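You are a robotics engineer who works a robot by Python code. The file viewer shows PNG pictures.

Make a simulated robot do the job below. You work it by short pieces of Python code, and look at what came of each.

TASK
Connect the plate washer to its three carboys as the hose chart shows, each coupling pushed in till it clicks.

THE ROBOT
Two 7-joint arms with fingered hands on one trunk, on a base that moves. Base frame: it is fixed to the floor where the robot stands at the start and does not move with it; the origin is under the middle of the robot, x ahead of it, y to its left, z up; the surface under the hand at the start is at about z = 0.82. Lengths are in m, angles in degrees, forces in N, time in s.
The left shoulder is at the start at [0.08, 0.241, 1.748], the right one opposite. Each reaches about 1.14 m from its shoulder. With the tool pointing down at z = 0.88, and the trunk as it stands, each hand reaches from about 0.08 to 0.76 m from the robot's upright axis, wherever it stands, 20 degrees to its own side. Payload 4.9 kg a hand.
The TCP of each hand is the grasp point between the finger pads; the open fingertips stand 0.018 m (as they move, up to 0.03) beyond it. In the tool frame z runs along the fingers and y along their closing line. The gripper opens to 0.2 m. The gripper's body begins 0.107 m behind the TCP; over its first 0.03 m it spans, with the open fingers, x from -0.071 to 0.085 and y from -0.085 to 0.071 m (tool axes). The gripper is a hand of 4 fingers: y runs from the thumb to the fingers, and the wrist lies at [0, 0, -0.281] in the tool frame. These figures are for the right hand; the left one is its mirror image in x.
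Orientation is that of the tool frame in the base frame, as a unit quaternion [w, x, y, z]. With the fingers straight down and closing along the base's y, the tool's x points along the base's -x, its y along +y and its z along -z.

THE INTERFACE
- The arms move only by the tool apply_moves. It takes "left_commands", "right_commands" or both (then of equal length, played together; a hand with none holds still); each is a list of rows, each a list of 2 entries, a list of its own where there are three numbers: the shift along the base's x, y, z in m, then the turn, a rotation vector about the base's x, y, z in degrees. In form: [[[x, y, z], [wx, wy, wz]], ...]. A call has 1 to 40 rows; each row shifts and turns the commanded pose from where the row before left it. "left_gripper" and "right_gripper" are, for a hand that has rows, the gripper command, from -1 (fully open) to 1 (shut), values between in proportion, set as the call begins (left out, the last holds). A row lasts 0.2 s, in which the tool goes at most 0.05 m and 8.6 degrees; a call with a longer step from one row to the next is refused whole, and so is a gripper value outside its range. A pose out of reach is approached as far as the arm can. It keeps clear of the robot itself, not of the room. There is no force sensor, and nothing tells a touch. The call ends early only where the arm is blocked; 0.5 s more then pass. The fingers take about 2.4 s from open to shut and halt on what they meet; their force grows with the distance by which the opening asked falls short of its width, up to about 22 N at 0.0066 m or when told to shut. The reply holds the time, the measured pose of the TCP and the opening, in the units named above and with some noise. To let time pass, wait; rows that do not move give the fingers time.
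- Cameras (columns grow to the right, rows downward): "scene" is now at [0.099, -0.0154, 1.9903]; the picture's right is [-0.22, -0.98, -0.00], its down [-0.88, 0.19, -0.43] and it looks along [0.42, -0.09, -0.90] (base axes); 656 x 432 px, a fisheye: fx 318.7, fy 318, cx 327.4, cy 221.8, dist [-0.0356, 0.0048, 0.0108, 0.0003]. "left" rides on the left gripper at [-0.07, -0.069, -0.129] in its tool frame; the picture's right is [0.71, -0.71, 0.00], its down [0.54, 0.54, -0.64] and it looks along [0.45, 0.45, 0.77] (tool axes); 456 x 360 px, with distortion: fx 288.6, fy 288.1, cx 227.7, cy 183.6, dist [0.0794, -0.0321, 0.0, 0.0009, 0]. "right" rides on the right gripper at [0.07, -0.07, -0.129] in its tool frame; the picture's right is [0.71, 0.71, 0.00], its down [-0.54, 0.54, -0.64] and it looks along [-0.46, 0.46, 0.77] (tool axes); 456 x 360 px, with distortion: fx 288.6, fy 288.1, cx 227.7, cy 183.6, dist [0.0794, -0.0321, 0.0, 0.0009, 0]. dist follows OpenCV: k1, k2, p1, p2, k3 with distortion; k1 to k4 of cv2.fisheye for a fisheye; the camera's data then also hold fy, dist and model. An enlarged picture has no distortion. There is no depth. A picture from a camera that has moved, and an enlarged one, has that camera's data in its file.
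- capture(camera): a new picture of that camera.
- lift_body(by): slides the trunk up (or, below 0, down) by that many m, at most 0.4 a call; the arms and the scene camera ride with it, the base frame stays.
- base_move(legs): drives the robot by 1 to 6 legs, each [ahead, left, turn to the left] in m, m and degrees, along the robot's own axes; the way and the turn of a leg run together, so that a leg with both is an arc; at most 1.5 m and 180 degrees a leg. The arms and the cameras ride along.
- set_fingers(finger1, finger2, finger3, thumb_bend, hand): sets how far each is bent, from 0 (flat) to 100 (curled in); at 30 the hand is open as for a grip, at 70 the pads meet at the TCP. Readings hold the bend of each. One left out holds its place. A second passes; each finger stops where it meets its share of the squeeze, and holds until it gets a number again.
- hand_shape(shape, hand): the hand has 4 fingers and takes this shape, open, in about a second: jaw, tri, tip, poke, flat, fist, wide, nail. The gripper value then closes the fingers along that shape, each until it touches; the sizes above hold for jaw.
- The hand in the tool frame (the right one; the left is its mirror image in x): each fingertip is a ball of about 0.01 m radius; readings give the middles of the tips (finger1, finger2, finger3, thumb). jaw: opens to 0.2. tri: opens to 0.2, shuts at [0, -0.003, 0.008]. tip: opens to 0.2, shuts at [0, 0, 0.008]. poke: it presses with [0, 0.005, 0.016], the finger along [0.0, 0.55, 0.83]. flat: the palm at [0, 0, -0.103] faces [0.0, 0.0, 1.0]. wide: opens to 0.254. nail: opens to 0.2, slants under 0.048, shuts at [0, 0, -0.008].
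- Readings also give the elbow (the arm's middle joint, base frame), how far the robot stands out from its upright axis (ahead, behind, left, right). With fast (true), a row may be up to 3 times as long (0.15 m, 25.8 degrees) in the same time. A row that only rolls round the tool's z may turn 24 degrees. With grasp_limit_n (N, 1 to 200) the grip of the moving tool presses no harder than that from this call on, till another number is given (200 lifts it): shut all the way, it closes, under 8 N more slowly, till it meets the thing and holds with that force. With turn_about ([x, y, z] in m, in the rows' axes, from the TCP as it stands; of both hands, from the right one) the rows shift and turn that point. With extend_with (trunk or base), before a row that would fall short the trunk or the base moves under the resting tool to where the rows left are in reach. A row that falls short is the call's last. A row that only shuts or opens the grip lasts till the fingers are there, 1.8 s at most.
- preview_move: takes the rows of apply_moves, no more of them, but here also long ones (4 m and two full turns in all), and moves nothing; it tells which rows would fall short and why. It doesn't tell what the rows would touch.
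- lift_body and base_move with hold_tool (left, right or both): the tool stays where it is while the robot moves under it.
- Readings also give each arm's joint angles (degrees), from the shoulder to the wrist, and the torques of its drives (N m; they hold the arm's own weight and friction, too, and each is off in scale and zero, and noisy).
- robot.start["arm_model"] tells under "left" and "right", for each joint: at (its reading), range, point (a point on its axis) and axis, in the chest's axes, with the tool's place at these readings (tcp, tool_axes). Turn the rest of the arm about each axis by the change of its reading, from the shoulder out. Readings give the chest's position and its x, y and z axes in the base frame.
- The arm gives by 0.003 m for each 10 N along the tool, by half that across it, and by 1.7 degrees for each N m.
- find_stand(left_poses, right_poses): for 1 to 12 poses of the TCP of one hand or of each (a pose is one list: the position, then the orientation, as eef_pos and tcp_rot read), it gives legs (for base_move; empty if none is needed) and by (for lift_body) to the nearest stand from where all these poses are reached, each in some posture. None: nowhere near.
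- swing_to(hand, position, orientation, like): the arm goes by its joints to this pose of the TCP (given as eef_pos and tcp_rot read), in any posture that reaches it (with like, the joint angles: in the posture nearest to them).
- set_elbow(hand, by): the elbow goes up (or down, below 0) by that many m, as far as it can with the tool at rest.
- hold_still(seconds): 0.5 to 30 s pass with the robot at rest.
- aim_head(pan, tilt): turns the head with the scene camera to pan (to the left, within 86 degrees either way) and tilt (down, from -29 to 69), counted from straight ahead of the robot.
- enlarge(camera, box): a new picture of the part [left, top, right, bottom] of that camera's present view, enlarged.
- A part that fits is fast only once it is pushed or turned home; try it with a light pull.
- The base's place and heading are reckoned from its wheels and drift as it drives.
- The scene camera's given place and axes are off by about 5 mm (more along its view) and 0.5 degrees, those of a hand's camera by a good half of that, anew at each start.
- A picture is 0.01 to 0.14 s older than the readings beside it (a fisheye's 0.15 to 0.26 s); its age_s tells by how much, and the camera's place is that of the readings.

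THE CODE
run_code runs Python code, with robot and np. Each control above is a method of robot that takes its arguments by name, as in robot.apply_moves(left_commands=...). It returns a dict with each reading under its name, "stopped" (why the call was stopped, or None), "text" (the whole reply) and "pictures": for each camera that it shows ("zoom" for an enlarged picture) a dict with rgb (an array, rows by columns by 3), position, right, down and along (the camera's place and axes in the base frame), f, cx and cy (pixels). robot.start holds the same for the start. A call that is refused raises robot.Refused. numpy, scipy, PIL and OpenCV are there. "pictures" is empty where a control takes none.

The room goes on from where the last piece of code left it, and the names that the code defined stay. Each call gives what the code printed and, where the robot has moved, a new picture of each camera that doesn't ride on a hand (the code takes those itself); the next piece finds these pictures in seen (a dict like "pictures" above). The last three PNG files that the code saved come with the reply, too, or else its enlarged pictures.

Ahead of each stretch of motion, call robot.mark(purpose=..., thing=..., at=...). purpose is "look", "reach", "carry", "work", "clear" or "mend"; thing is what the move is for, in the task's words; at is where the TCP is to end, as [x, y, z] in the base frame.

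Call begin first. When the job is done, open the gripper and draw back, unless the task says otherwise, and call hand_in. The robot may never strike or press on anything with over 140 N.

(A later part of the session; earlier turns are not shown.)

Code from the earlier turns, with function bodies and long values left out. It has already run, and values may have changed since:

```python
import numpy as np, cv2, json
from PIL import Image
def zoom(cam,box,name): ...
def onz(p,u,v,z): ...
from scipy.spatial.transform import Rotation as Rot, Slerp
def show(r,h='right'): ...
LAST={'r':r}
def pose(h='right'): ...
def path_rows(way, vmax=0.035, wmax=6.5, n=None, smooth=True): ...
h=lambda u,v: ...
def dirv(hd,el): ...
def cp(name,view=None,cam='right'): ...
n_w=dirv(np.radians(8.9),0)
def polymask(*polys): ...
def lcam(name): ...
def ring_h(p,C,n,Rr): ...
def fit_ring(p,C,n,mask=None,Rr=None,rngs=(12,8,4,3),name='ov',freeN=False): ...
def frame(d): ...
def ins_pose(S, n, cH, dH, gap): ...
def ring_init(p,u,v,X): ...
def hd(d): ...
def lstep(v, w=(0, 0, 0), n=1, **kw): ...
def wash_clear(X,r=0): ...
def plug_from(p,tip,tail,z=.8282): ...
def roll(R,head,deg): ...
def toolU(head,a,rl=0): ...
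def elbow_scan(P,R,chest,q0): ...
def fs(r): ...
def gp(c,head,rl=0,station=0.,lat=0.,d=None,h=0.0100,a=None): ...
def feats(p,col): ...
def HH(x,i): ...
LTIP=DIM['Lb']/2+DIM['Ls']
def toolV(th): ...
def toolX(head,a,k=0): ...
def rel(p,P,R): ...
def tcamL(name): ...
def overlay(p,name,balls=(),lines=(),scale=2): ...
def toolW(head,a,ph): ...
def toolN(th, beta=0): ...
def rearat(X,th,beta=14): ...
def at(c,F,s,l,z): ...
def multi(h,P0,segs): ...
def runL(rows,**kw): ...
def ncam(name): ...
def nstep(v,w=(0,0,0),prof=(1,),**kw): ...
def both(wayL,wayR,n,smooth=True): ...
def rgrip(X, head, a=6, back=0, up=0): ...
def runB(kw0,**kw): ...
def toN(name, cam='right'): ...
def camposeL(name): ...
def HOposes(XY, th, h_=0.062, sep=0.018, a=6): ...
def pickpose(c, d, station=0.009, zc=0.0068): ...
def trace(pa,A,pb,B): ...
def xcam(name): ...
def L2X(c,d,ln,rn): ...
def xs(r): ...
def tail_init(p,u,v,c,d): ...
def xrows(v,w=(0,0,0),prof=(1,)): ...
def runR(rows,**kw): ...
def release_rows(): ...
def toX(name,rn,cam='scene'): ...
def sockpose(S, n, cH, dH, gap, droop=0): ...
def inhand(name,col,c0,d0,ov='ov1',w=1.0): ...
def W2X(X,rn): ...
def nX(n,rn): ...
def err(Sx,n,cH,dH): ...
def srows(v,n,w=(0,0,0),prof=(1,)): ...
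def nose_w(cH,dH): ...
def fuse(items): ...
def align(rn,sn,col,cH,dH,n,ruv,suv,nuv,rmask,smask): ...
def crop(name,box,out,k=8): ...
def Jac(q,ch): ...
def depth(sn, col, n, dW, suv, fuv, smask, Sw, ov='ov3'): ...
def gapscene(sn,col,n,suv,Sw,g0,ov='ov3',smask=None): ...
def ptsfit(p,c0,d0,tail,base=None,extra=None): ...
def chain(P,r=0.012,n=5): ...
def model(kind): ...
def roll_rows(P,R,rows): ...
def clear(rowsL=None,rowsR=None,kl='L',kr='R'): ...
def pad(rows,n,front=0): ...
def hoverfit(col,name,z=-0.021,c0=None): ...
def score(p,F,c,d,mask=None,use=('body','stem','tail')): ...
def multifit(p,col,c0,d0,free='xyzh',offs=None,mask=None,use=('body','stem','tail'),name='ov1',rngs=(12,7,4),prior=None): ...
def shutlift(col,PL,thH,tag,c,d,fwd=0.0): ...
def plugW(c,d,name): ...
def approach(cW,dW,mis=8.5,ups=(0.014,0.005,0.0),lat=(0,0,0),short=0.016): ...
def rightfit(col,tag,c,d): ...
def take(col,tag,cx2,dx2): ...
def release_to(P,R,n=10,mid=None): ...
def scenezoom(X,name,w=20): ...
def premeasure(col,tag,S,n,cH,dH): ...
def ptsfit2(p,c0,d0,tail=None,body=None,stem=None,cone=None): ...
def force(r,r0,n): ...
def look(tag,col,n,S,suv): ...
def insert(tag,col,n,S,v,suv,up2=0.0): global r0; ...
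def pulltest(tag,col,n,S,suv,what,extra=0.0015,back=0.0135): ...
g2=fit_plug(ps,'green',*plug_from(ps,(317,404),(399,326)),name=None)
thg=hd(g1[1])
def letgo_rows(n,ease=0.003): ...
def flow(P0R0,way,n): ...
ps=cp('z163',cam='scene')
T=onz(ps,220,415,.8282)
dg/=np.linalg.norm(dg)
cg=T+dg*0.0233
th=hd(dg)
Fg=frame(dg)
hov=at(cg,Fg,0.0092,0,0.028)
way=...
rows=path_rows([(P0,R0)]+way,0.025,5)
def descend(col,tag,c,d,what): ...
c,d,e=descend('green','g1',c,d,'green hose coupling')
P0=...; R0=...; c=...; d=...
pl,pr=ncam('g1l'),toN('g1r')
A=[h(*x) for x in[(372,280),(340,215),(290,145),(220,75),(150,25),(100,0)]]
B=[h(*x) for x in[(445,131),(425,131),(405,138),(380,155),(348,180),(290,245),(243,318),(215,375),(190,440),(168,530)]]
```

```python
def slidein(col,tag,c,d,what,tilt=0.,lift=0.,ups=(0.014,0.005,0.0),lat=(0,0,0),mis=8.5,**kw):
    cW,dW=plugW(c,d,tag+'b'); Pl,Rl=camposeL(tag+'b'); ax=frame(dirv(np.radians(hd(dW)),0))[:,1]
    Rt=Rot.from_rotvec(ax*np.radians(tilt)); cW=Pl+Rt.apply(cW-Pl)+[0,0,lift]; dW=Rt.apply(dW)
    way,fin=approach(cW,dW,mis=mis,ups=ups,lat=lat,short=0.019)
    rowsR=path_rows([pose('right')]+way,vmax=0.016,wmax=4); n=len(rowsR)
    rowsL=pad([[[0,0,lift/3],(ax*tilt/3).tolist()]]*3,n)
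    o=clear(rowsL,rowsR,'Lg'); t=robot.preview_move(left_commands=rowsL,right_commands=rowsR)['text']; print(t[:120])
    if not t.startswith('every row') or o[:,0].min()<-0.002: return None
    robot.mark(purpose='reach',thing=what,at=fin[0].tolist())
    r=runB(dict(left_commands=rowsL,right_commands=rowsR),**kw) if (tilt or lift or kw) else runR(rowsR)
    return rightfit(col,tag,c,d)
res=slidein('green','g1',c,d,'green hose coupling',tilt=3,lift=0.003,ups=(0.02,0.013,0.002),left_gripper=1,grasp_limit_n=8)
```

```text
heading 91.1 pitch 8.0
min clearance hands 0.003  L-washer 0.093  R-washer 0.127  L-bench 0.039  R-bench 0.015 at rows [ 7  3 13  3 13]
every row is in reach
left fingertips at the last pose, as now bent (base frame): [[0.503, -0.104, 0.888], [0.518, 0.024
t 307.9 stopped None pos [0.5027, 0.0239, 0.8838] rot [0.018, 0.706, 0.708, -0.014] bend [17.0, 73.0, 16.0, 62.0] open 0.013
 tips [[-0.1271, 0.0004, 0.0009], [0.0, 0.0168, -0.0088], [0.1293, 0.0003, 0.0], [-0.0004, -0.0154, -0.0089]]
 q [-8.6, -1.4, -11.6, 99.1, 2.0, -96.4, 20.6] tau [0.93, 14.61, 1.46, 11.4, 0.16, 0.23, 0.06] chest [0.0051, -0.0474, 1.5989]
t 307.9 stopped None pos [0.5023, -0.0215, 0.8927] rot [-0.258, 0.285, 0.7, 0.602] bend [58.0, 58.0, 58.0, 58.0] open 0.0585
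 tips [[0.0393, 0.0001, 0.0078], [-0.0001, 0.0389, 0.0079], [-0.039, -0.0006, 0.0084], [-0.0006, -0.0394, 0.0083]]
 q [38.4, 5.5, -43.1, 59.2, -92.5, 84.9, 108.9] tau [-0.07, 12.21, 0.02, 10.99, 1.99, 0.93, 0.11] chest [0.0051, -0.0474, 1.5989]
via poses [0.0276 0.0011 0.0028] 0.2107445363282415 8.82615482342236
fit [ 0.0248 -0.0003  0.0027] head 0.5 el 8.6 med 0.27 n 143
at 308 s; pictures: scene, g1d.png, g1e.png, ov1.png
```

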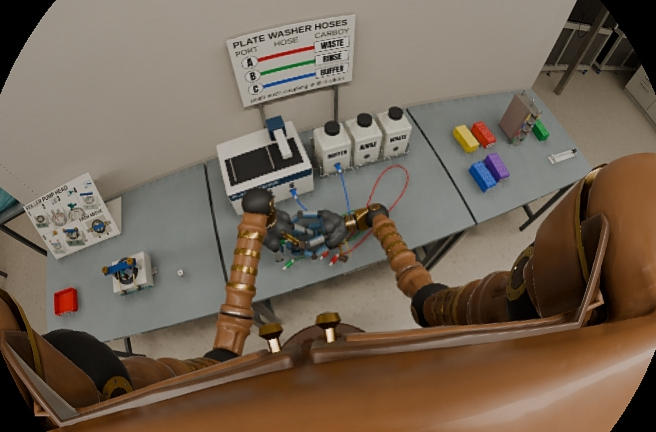

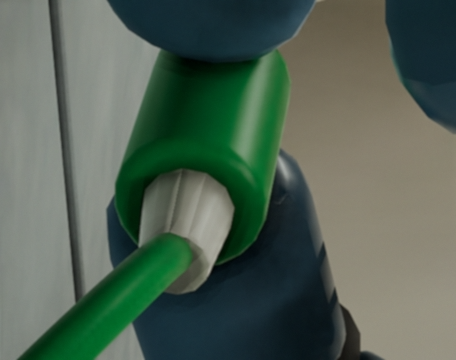

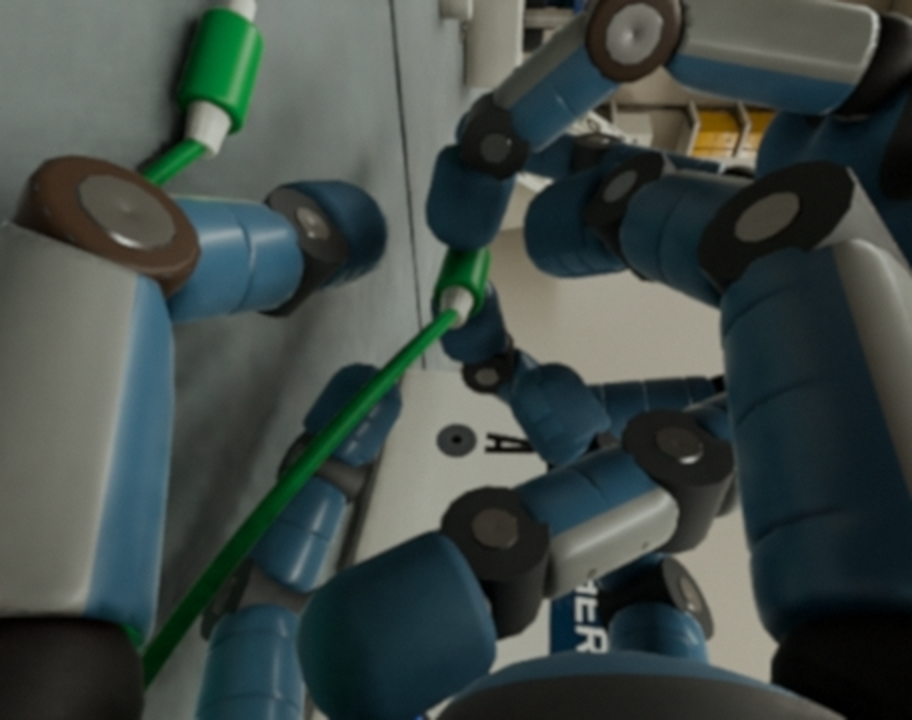

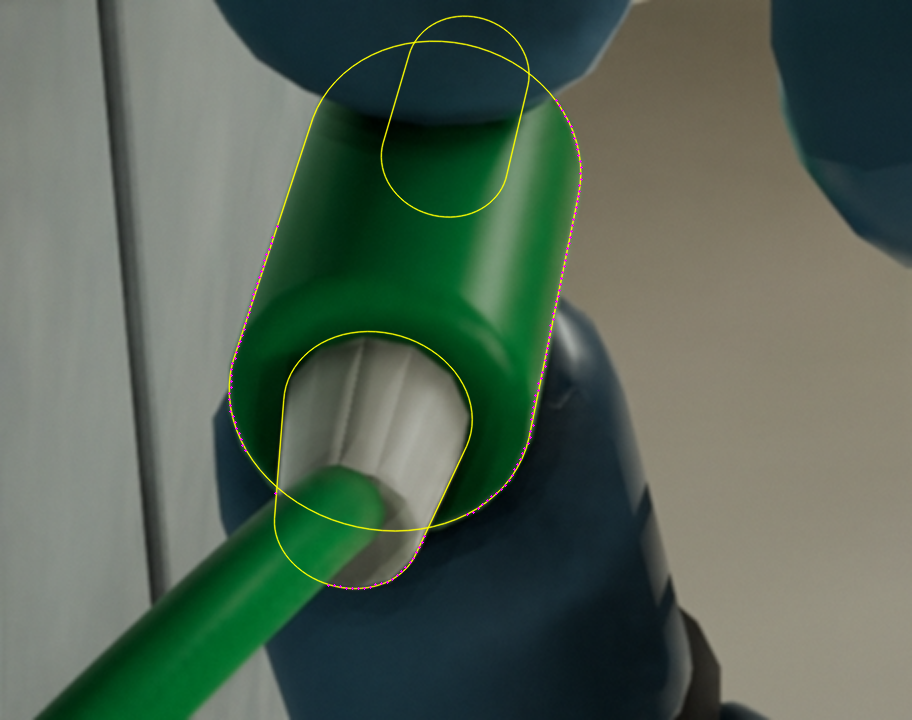

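```python
cx2,dx2=res; rb=LAST['r']
cx1,dx1=take('green','g1',cx2-dx2*0.0003,dx2); show(LAST['r'],'left')
```

```text
step [ 0.0161 -0.0004  0.0014]
t 309.0 [58.0, 58.0, 58.0, 58.0] tips [[-0.0002, 0.0277, 0.0279], [-0.0001, -0.0276, 0.0274], [0.0004, -0.0272, -0.028], [0.0003, 0.0274, -0.0283]] open 0.0585 TCP [0.5024, -0.0049, 0.893] tau [-0.59, 12.48, -0.02, 11.1, 1.94, 0.89, 0.24] 
fit [0.0091 0.0003 0.0011] head 0.5 el 8.6 med 0.25 n 144
grip point [ 0.0007  0.0002 -0.0001]
t 311.2 [67.0, 68.0, 68.0, 67.0] tips [[0.0003, 0.0116, 0.0116], [0.0, -0.0101, 0.0103], [0.001, -0.0095, -0.0103], [0.0, 0.0122, -0.0115]] open 0.0109 TCP [0.5026, -0.0049, 0.8929] tau [-0.67, 11.5, -0.24, 11.1, 1.85, 1.29, 0.21] 
left tips [[-0.1271, 0.0004, 0.0009], [-0.0007, 0.0147, -0.0088], [0.1293, 0.0003, 0.0], [0.0, -0.0156, -0.008]]
t 311.2 stopped None pos [0.5024, 0.0239, 0.8838] rot [0.018, 0.706, 0.708, -0.014] bend [17.0, 73.0, 16.0, 62.0] open 0.0128
 tips [[-0.1271, 0.0004, 0.0009], [-0.0007, 0.0147, -0.0088], [0.1293, 0.0003, 0.0], [0.0, -0.0156, -0.008]]
 q [-8.6, -1.4, -11.6, 99.1, 2.0, -96.4, 20.6] tau [1.15, 14.91, 1.7, 11.85, 0.06, 0.52, 0.17] chest [0.0052, -0.0474, 1.5989]
at 311 s; pictures: scene, g1f.png, g1g.png, g1h.png
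```

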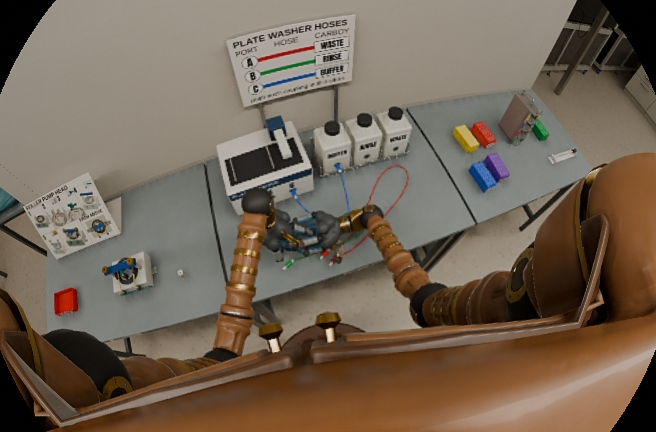

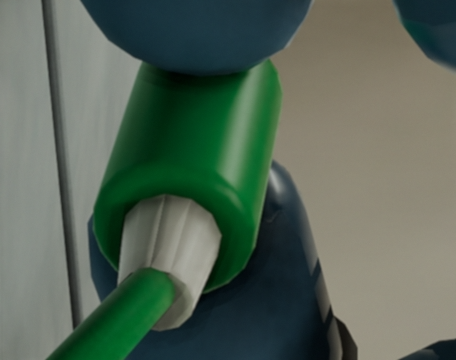

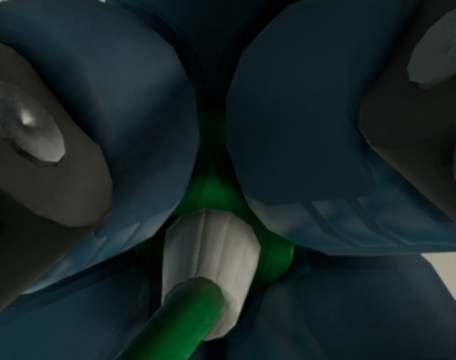

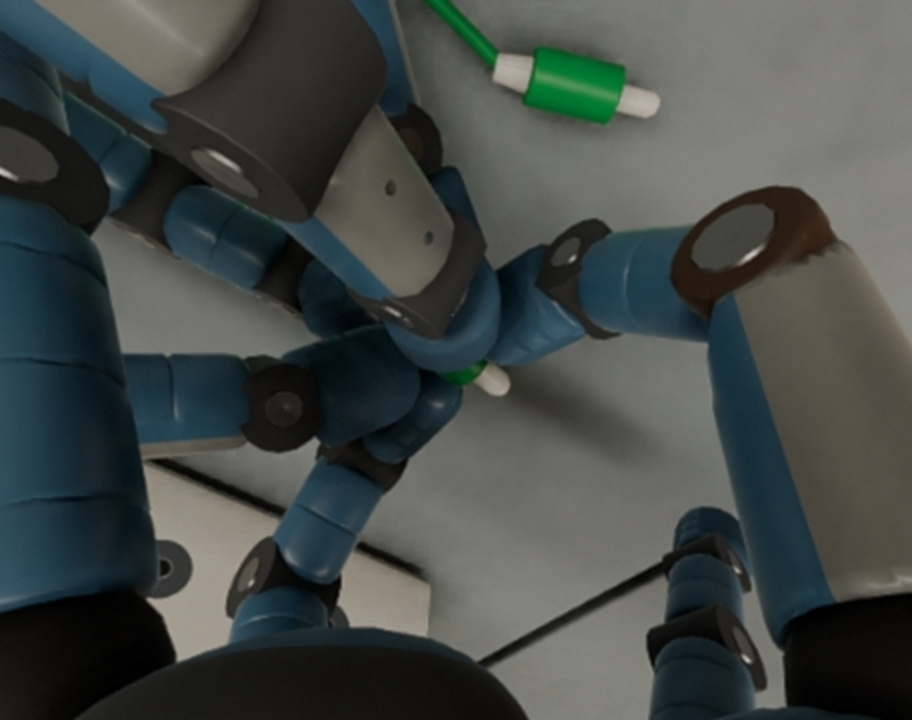

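```python
SB=np.array([0.6835,0.0245,0.8745])
cH,dH=np.array([0.0092,0.0003,0.001]),dirv(0,np.radians(9))
pre=sockpose(SB,n_w,cH,dH,0.028)
rowsL=release_to(np.array([0.46,0.30,0.945]),toolN(120),n=9,mid=[(np.array([0.495,0.12,0.968]),toolN(98))])
rowsR=path_rows([pose('right'),(np.array([0.555,0.008,0.903]),toolX(52,11,3)),(pre[0]+[0,0,0.007],pre[1])],vmax=0.022,wmax=5.2)
n=max(len(rowsL),len(rowsR)+9); rowsL,rowsR=pad(rowsL,n),pad(rowsR,n,9)
o=clear(rowsL,rowsR,'L','Rg'); print(n,o[:,0].round(3))
t=robot.preview_move(left_commands=rowsL,right_commands=rowsR)['text']; print(t[:200])
if t.startswith('every row') and o[7:,0].min()>0.015 and o[:,1:3].min()>0.01:
    robot.mark(purpose='carry',thing='green hose coupling to port B',at=pre[0].tolist())
    r=runB(dict(left_commands=rowsL,right_commands=rowsR),left_gripper=0.71); xs(r)
    cH,dH,v,dn=premeasure('green','g1',SB,n_w,cH,dH); Image.open('ov1.png').save('ov4.png'); scenezoom(SB+[-0.08,-0.05,0],'z164',110)
```

```text
min clearance hands -0.026  L-washer 0.086  R-washer 0.050  L-bench 0.057  R-bench 0.016 at rows [ 0  6 27  0 27]
27 [-0.026 -0.026 -0.023 -0.016 -0.006  0.007  0.018  0.022  0.025  0.033
  0.043  0.058  0.074  0.092  0.112  0.128  0.137  0.135  0.132  0.13
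  0.129  0.126  0.122  0.117  0.113  0.103  0.092  0.086]
every row is in reach
left fingertips at the last pose, as now bent (base frame): [[0.524, 0.189, 0.944], [0.473, 0.307, 0.953], [0.395, 0.411, 0.944], [0.447, 0.292, 0.952]]
right fingertips at the l
t 319.1 stopped None pos [0.4602, 0.3002, 0.9448] rot [0.001, 0.501, 0.866, -0.002] bend [0.0, 71.0, 0.0, 59.0] open 0.0289
 tips [[-0.1438, 0.0004, -0.0122], [-0.0004, 0.0242, -0.0083], [0.1456, -0.0001, -0.0129], [-0.0007, -0.0246, -0.0079]]
 q [8.2, -7.3, 6.7, 113.7, 1.1, -106.5, 15.4] tau [1.17, 11.27, 1.65, 11.2, 0.04, 0.22, 0.16] chest [0.0043, -0.0443, 1.599]
t 319.1 stopped None pos [0.6144, 0.0132, 0.8834] rot [0.201, 0.678, 0.346, 0.616] bend [67.0, 68.0, 68.0, 67.0] open 0.0116
 tips [[0.017, -0.0002, 0.0079], [0.0008, 0.015, 0.0081], [-0.0143, 0.0008, 0.0092], [0.0005, -0.0168, 0.008]]
 q [82.6, -42.2, -45.3, 67.1, -75.0, 41.1, 66.2] tau [-0.15, -19.77, -8.88, 6.71, 0.49, 1.95, 0.12] chest [0.0043, -0.0443, 1.599]
t 319.1 [67.0, 68.0, 68.0, 67.0] tips [[-0.0001, 0.0122, 0.0119], [0.0001, -0.01, 0.0112], [0.0012, -0.0107, -0.0095], [0.0, 0.0122, -0.0115]] open 0.0116 TCP [0.6144, 0.0132, 0.8834] tau [-0.15, -19.77, -8.88, 6.71, 0.49, 1.95, 0.12] 
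fit [0.0093 0.0012 0.0018] head 0.3 el 6.9 med 0.24 n 48
ring [ 0.0623 -0.0002  0.0044] dhead 0.00 med 0.37 n 182 range 0.2227
socket world [0.6827 0.0246 0.8734]
socket from nose: gap 0.0267 left -0.0014 up -0.0050 | plug vs axis: head 0.4 el -2.5
at 324 s; pictures: scene, ov2.png, ov4.png, z164.png
```

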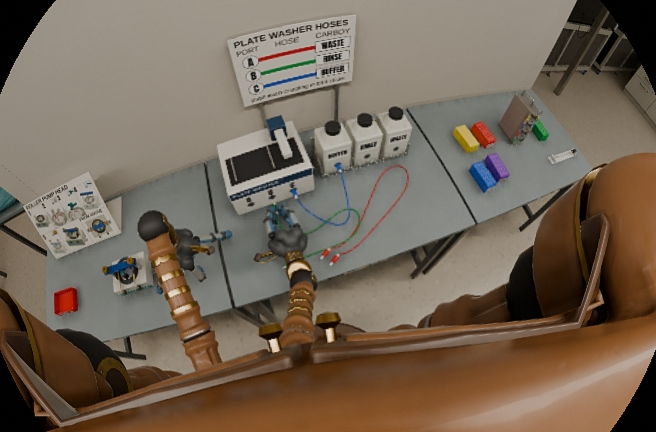

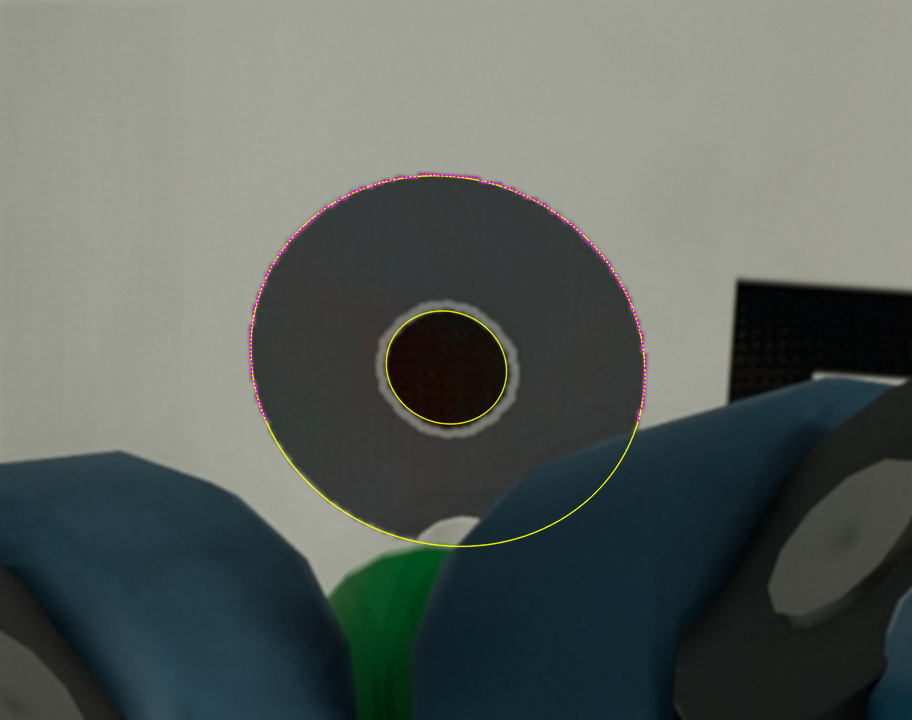

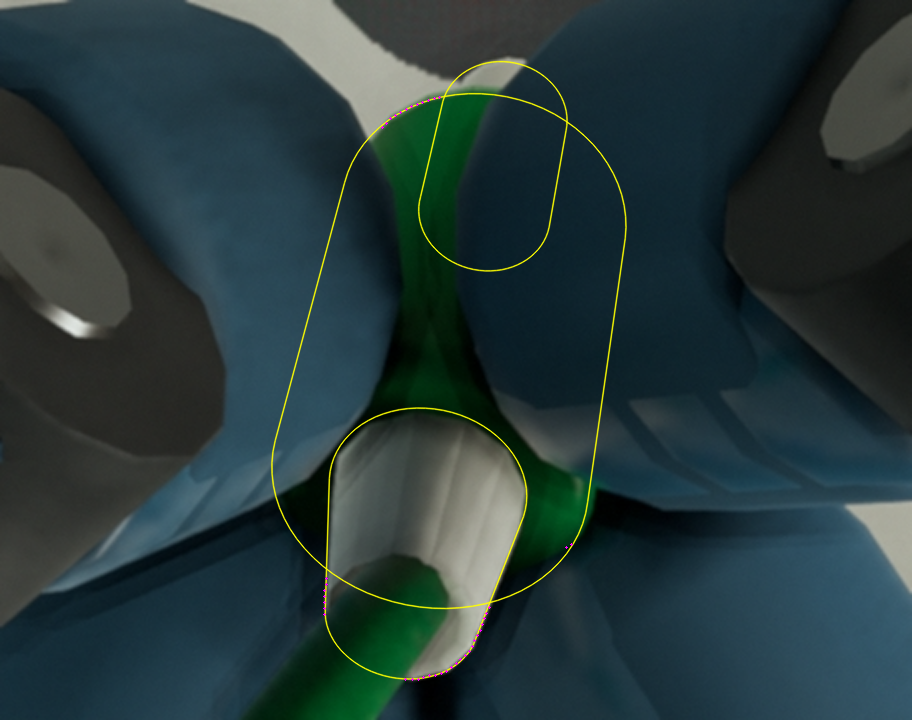

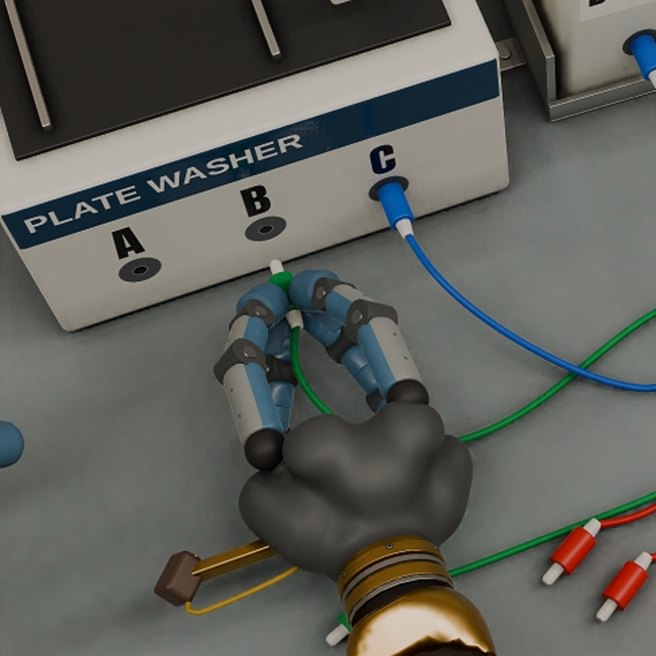

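```python
print(LAST['r']['right_elbow'])
cH,dH=ptsfit2(xcam('g1i'),cH,dH,body=[(187,70),(205,53),(225,46),(245,45),(298,255)],stem=[(231,41),(243,32),(258,29)],cone=[(164,250),(163,300),(263,250),(243,310),(225,335)])
v=err(W2X([0.6827,0.0246,0.8734],'g1k'),nX(n_w,'g1k'),cH,dH)
def closein(tag,S,n,v,dn,what,keep=-2.0):
    el=np.degrees(np.arcsin(dn[2])); w=[0,float(np.clip(el-keep,-1.0,4)),float(np.clip(-hd(dn),-4,4))]
    robot.mark(purpose='carry',thing=what,at=(pose()[0]+frame(n)@(v-[0.007,0,0])).tolist())
    r=runR(srows(v-[0.007,0,0],n,w,prof=(1,2,3,2,1)),turn_about=nose_w(cH,dH).tolist())
    zoom('right',[195,120,265,182],tag+'m'); Image.open(tag+'m.png').resize((912,720),Image.LANCZOS).save('ov1.png'); zoom('right',[195,90,275,153],tag+'n'); scenezoom(S,tag+'o')
closein('g1',SB,n_w,v,dH@frame(nX(n_w,'g1k')),'green hose coupling to port B')
```

```text
[0.0731, -0.0082, 1.2493]
pts [0.0085 0.0018 0.0022] head 0.5 el 7.7 nose [0.0343 0.002  0.0056] res [-0.5  1.1  0.8  0.1  2.7 -0.1 -0.6 -0.3  1.4 -0.2 -2.   0.7 -0.1]
socket from nose: gap 0.0275 left -0.0021 up -0.0058 | plug vs axis: head 0.6 el -1.7
t 325.6 [67.0, 68.0, 68.0, 67.0] tips [[-0.0001, 0.0122, 0.0119], [0.0001, -0.01, 0.0112], [0.0012, -0.0107, -0.0095], [0.0, 0.0122, -0.0115]] open 0.0116 TCP [0.6358, 0.015, 0.8771] tau [0.11, -19.26, -8.86, 6.04, 0.43, 1.88, 0.16]
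at 326 s; pictures: scene, ov1.png, g1n.png, g1o.png
```

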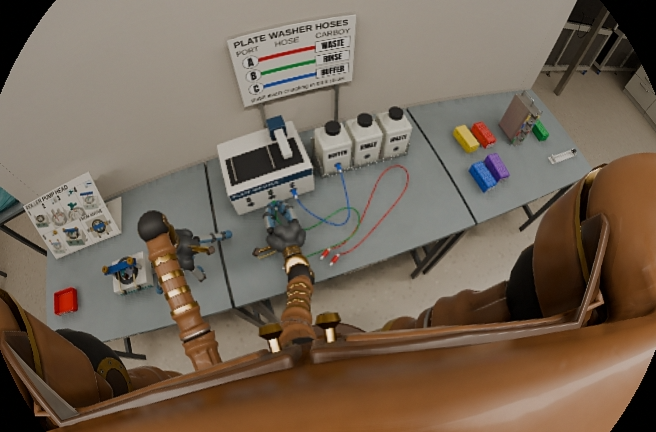

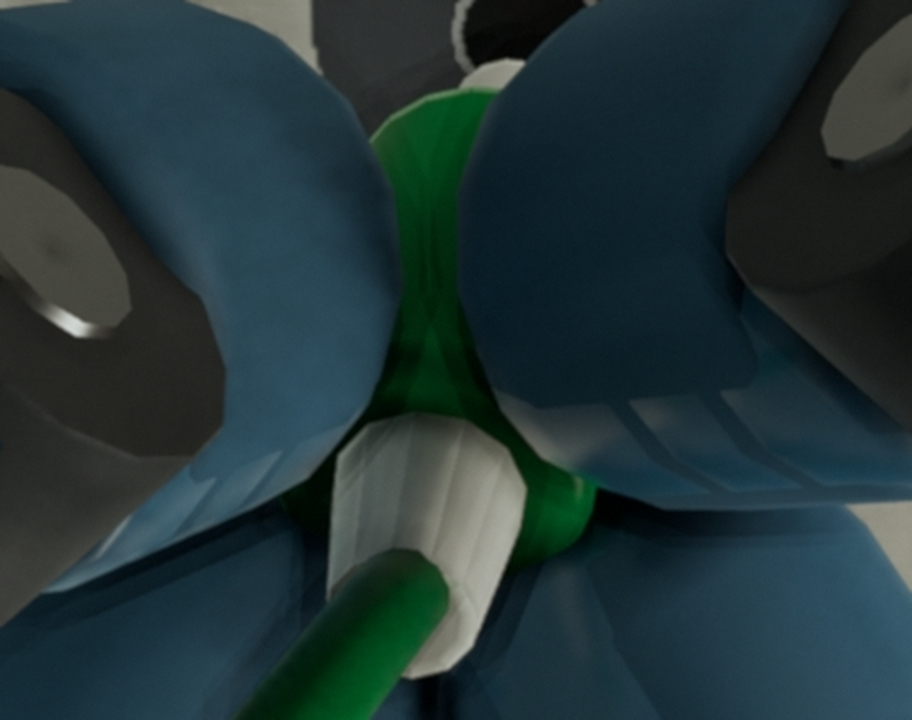

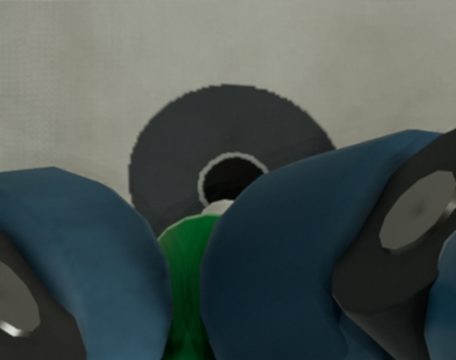

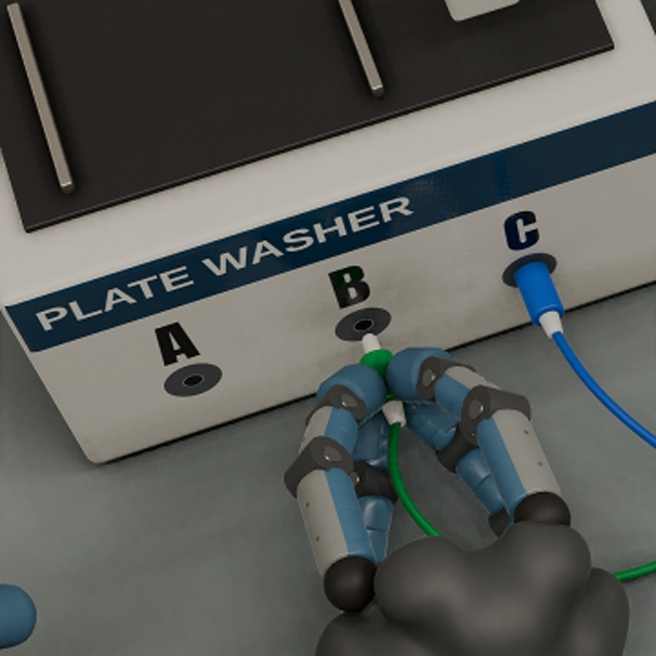

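```python
v=align('g1n','g1o','green',cH,dH,n_w,(234,186),(362,324),(370,340),polymask([(150,235),(205,200),(265,172),(340,148),(456,120),(456,360),(150,360)]),polymask([(320,364),(388,368),(392,348),(450,342),(450,430),(320,430)]))
crop('ov2',(640,590,860,770),'ov2'); crop('ov3',(640,590,860,770),'ov3')
```

```text
ring [0.041  0.0022 0.0062] dhead 0.00 med 0.38 n 156 range 0.2026
right cam alone: socket from nose: gap 0.0067 left 0.0001 up -0.0005 | plug vs axis: head 0.0 el -1.6
fit [0.0095 0.0025 0.003 ] head 0.5 el 7.7 med 0.23 n 9
ring [0.0446 0.003  0.0065] dhead 0.00 med 0.11 n 60 range 1.1408
scene alone [0.0081 0.0003 0.0004] fused gap,left,up [ 0.0083 -0.0002 -0.0005]
at 326 s; pictures: ov1.png, ov2.png, ov3.png
```

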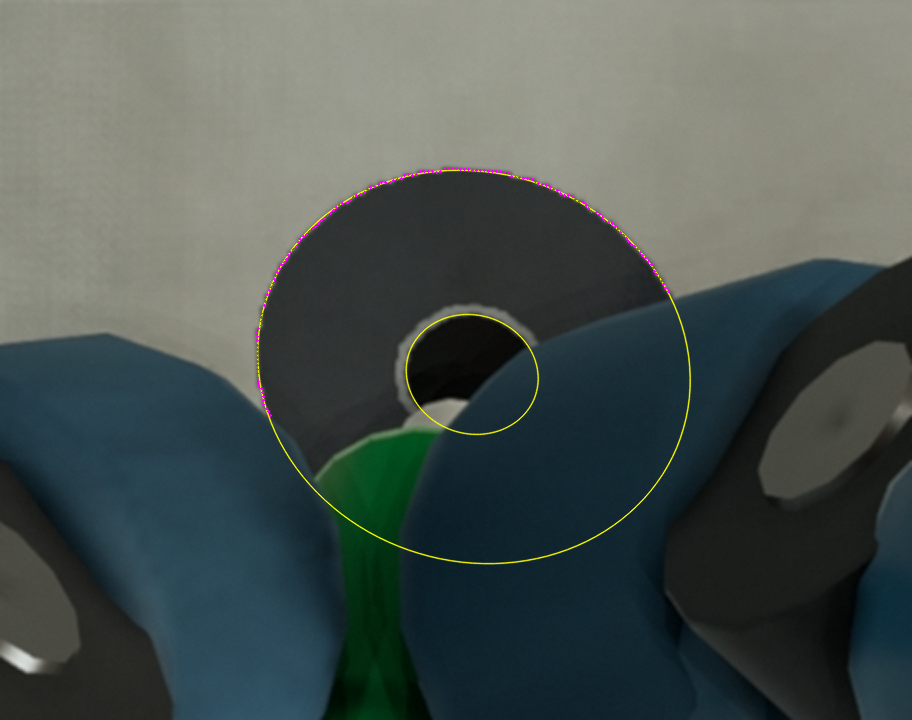

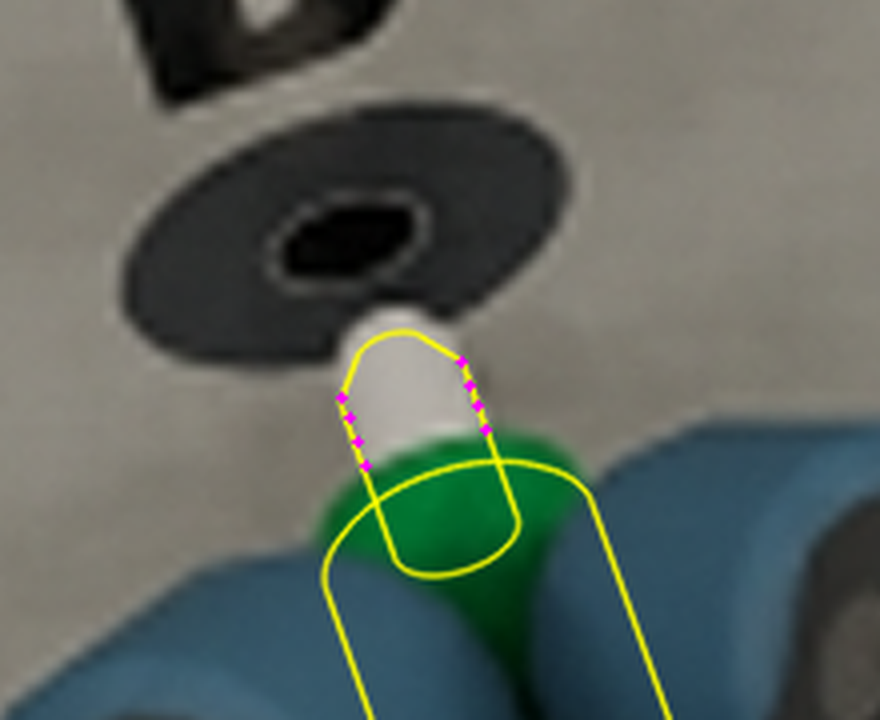

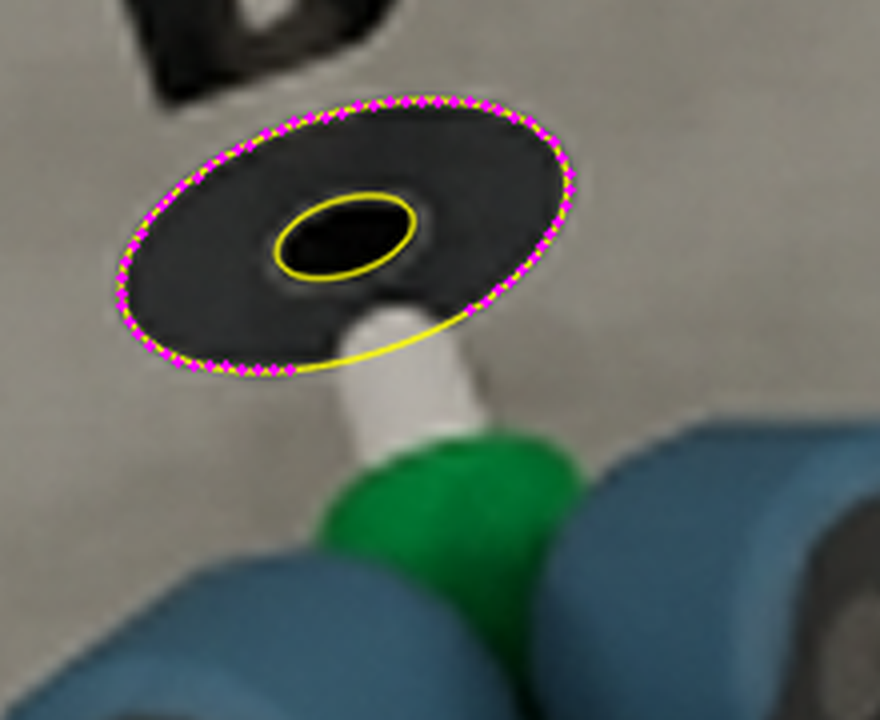

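```python
v=np.array([0.0065,0.0002,-0.0003])
robot.mark(purpose='work',thing='green hose coupling into port B',at=(pose()[0]+n_w*0.02).tolist())
g=insert('g1p','green',n_w,SB,v,(362,324))
```

```text
t 327.1 [67.0, 68.0, 68.0, 67.0] tips [[-0.0001, 0.0122, 0.0119], [0.0001, -0.01, 0.0112], [0.0012, -0.0107, -0.0095], [0.0, 0.0122, -0.0115]] open 0.0116 TCP [0.6451, 0.0156, 0.8771] tau [0.55, -19.87, -9.07, 6.1, 0.47, 1.83, 0.24] 
force on the work (fwd,left,up) [ 1.7  0.1 -0.4] moved [ 0.0093 -0.0008  0.    ]
ring [0.6827 0.0236 0.8807] dhead 0.00 med 0.11 n 40 range 1.1323
body-to-wall gap 0.0096 ring px [362.9 323.3]
t 328.8 [68.0, 69.0, 69.0, 67.0] tips [[-0.0001, 0.0113, 0.0115], [-0.0012, -0.0086, 0.0087], [0.0007, -0.0099, -0.0088], [0.0005, 0.0107, -0.0102]] open 0.0119 TCP [0.6554, 0.0182, 0.8754] tau [3.5, -22.37, -13.56, 7.56, 0.6, 2.39, 0.14] 
force on the work (fwd,left,up) [16.6  0.5 -0.7] moved [ 0.0199  0.0001 -0.0017]
ring [0.678  0.0231 0.8878] dhead 0.00 med 0.10 n 34 range 1.1253
body-to-wall gap -0.0003 ring px [362.3 322.8]
at 329 s; pictures: scene, g1p2R.png, g1p2S.png, ov3.png
```

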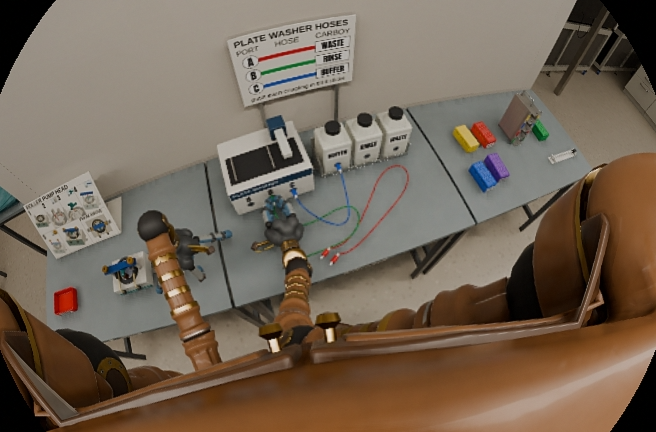

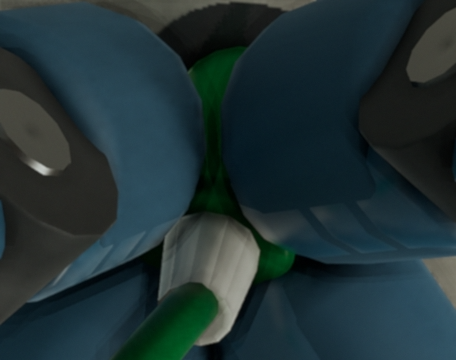

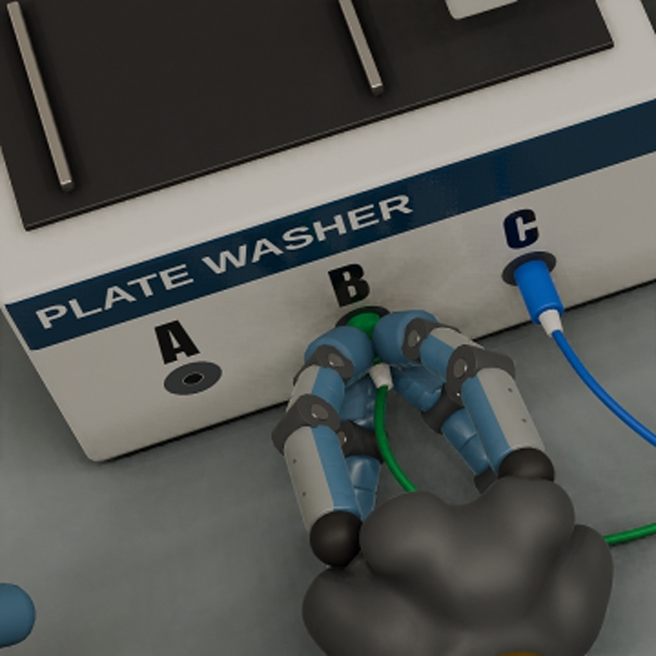

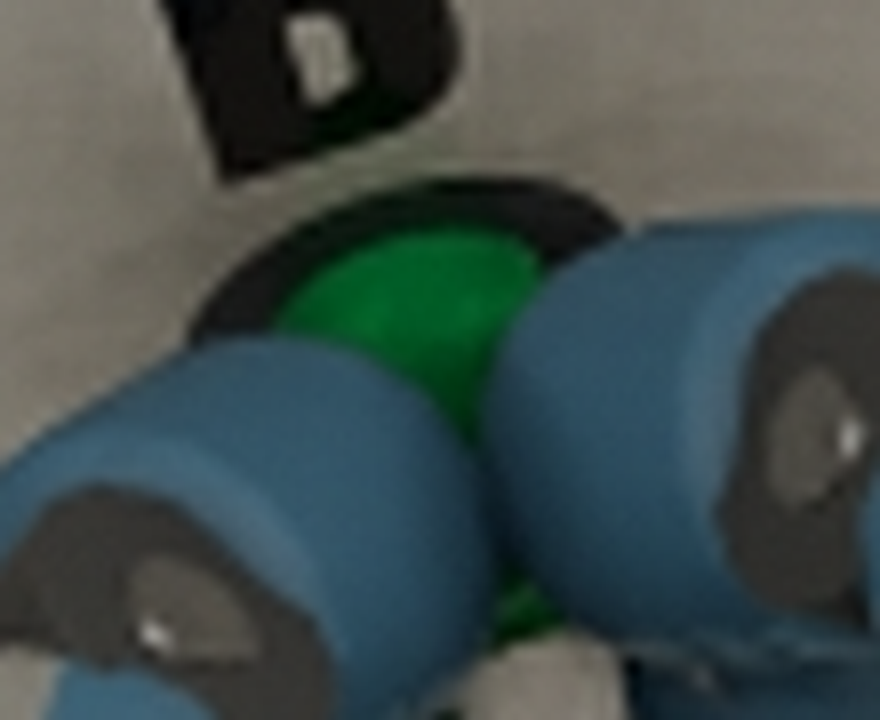

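```python
g=pulltest('g1p','green',n_w,SB,(363,324),'green hose coupling in port B',extra=0.002,back=0.014)
scenezoom([0.45,0.0,0.83],'z165',60)
```

```text
t 330.5 [67.0, 69.0, 69.0, 67.0] tips [[-0.0001, 0.0113, 0.0115], [-0.0009, -0.0089, 0.0099], [0.0013, -0.0106, -0.0083], [0.0005, 0.0107, -0.0102]] open 0.0109 TCP [0.6538, 0.0177, 0.877] tau [-0.76, -19.17, -5.76, 5.57, 0.59, 1.58, 0.14] 
force on the work (fwd,left,up) [-7.8 -0.7  0.5] moved [ 0.0182 -0.0001 -0.0001]
ring [0.6834 0.024  0.8796] dhead 0.00 med 0.10 n 35 range 1.1320
body-to-wall gap -0.0002 ring px [363.4 324.6]
at 331 s; pictures: scene, g1p3S.png, ov3.png, z165.png
```

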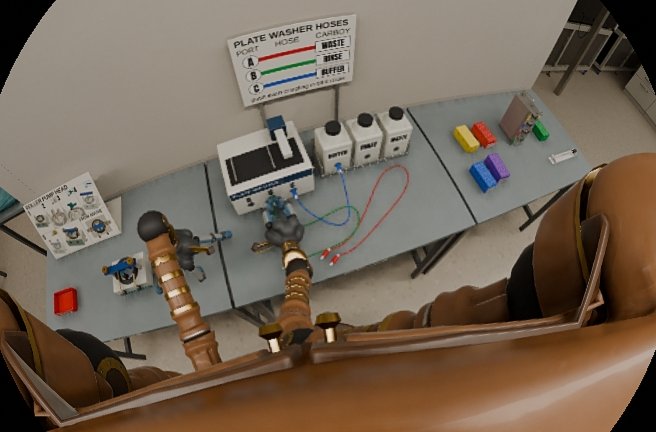

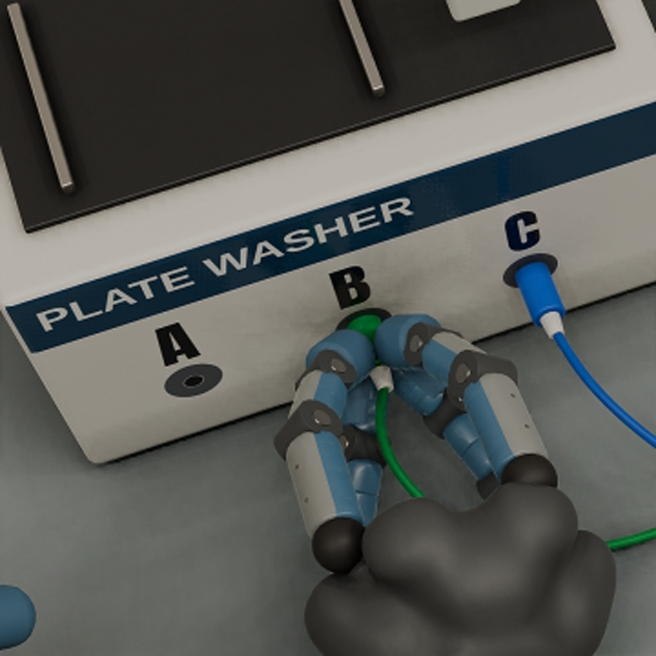

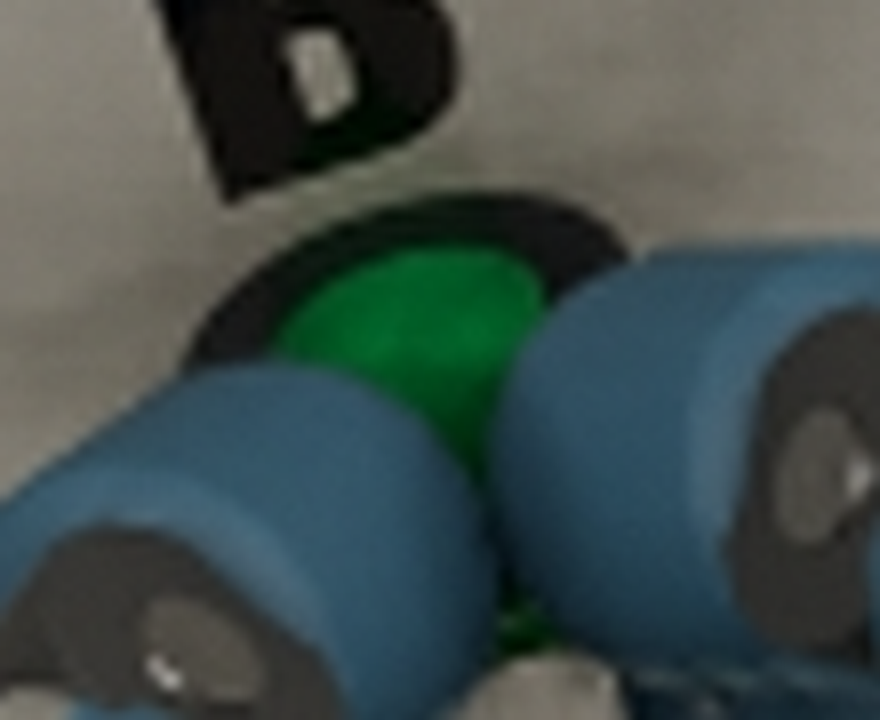

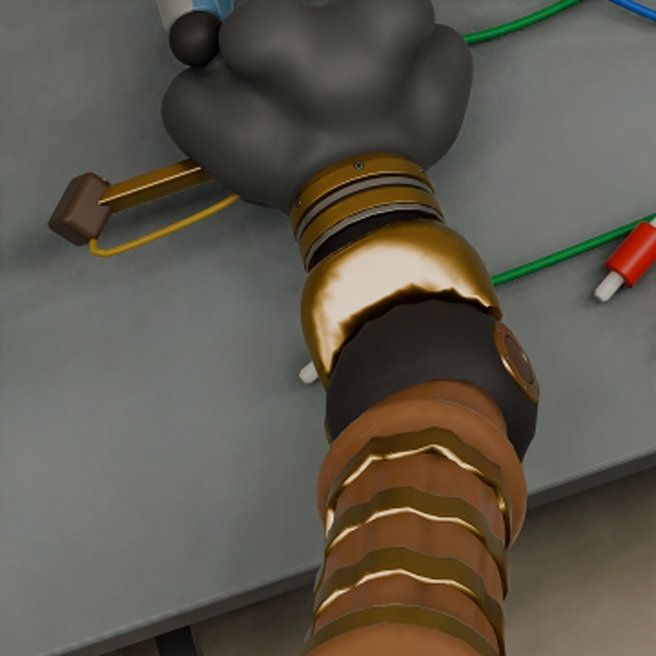

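```python
ps=cp('z165',cam='scene'); print(onz(ps,303,378,.8282),g2[0]+g2[1]*LTIP)
th=hd(g2[1]); Fg=frame(g2[1]); hov=at(g2[0],Fg,0.0092,0,0.028)
thH=93; PL,Xg=HOposes((0.45,-0.006),thH,h_=0.07)
rowsR=letgo_rows(n_w); P1=roll_rows(*pose(),rowsR)[-1]
rowsR+=flow(P1,[(P1[0]+[-0.045,-0.02,0.05],toolX(17,12,3)),(np.array([0.51,-0.115,0.95]),toolX(57,12,3)),rgrip(Xg-dirv(np.radians(thH),0)*0.175,thH,a=11,up=0.042)],16)
rowsL=path_rows([pose('left'),(hov+[-0.005,0.04,0.04],toolN(th)),(hov,toolN(th))],n=12)
n=27; rowsL,rowsR=pad(rowsL,n,15),pad(rowsR,n)
o=clear(rowsL,rowsR); print(o[:,0].round(3))
t=robot.preview_move(left_commands=rowsL,right_commands=rowsR)['text']; print(t[:300])
if t.startswith('every row') and o[:,0].min()>0.02:
    robot.mark(purpose='reach',thing='second green hose coupling',at=hov.tolist())
    r=runB(dict(left_commands=rowsL,right_commands=rowsR),right_gripper=0.64)
    zoom('left',[175,105,275,195],'g2v'); c,d=multifit(ncam('g2v'),'green',[-0.0092,0,-0.021],dirv(0,0),free='xyzhe',prior=lambda c,d:np.array([d[2]*5]))
    scenezoom([0.55,-0.1,0.83],'z166',120)
```

```text
[0.432  0.0303 0.8282] [0.4304 0.0278 0.8282]
min clearance hands 0.068  L-washer 0.116  R-washer 0.003  L-bench 0.024  R-bench -0.000 at rows [ 1  0  1 27  0]
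[0.069 0.068 0.068 0.068 0.068 0.07  0.075 0.096 0.119 0.137 0.155 0.171
 0.187 0.204 0.223 0.242 0.248 0.247 0.24  0.229 0.212 0.193 0.171 0.145
 0.12  0.1   0.089 0.083]
every row is in reach
left fingertips at the last pose, as now bent (base frame): [[0.518, -0.106, 0.86], [0.458, 0.027, 0.856], [0.357, 0.136, 0.862], [0.418, 0.001, 0.857]]
right fingertips at the last pose, as now bent (base frame): [[0.444, -0.198, 0.944], [0.464, -0.198, 0.943], [0.466, -0.2, 0
t 337.7 stopped None pos [0.4388, 0.0139, 0.8493] rot [-0.001, 0.472, 0.881, 0.001] bend [0.0, 71.0, 0.0, 59.0] open 0.0289
 tips [[-0.1438, 0.0004, -0.0122], [-0.0004, 0.0242, -0.0083], [0.1456, -0.0001, -0.0129], [-0.0007, -0.0246, -0.0079]]
 q [-5.4, -7.9, -18.5, 100.6, -2.6, -93.1, 57.2] tau [1.21, 10.17, 0.76, 11.51, 0.03, 0.26, 0.23] chest [0.0043, -0.0492, 1.5983]
t 337.7 stopped None pos [0.4562, -0.2073, 0.9325] rot [-0.26, 0.277, 0.718, 0.583] bend [63.0, 63.0, 63.0, 63.0] open 0.0364
 tips [[0.0282, -0.0002, 0.0072], [-0.001, 0.028, 0.0077], [-0.0278, 0.0, 0.0076], [0.0003, -0.0281, 0.0076]]
 q [59.1, 1.7, -33.9, 70.9, -109.4, 112.8, 110.4] tau [0.0, 11.07, -0.31, 10.84, 1.79, 0.86, 0.11] chest [0.0043, -0.0492, 1.5983]
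fit [-0.0064 -0.002  -0.0211] head -4.3 el -0.2 med 0.25 n 232
at 338 s; pictures: scene, g2v.png, ov1.png, z166.png
```

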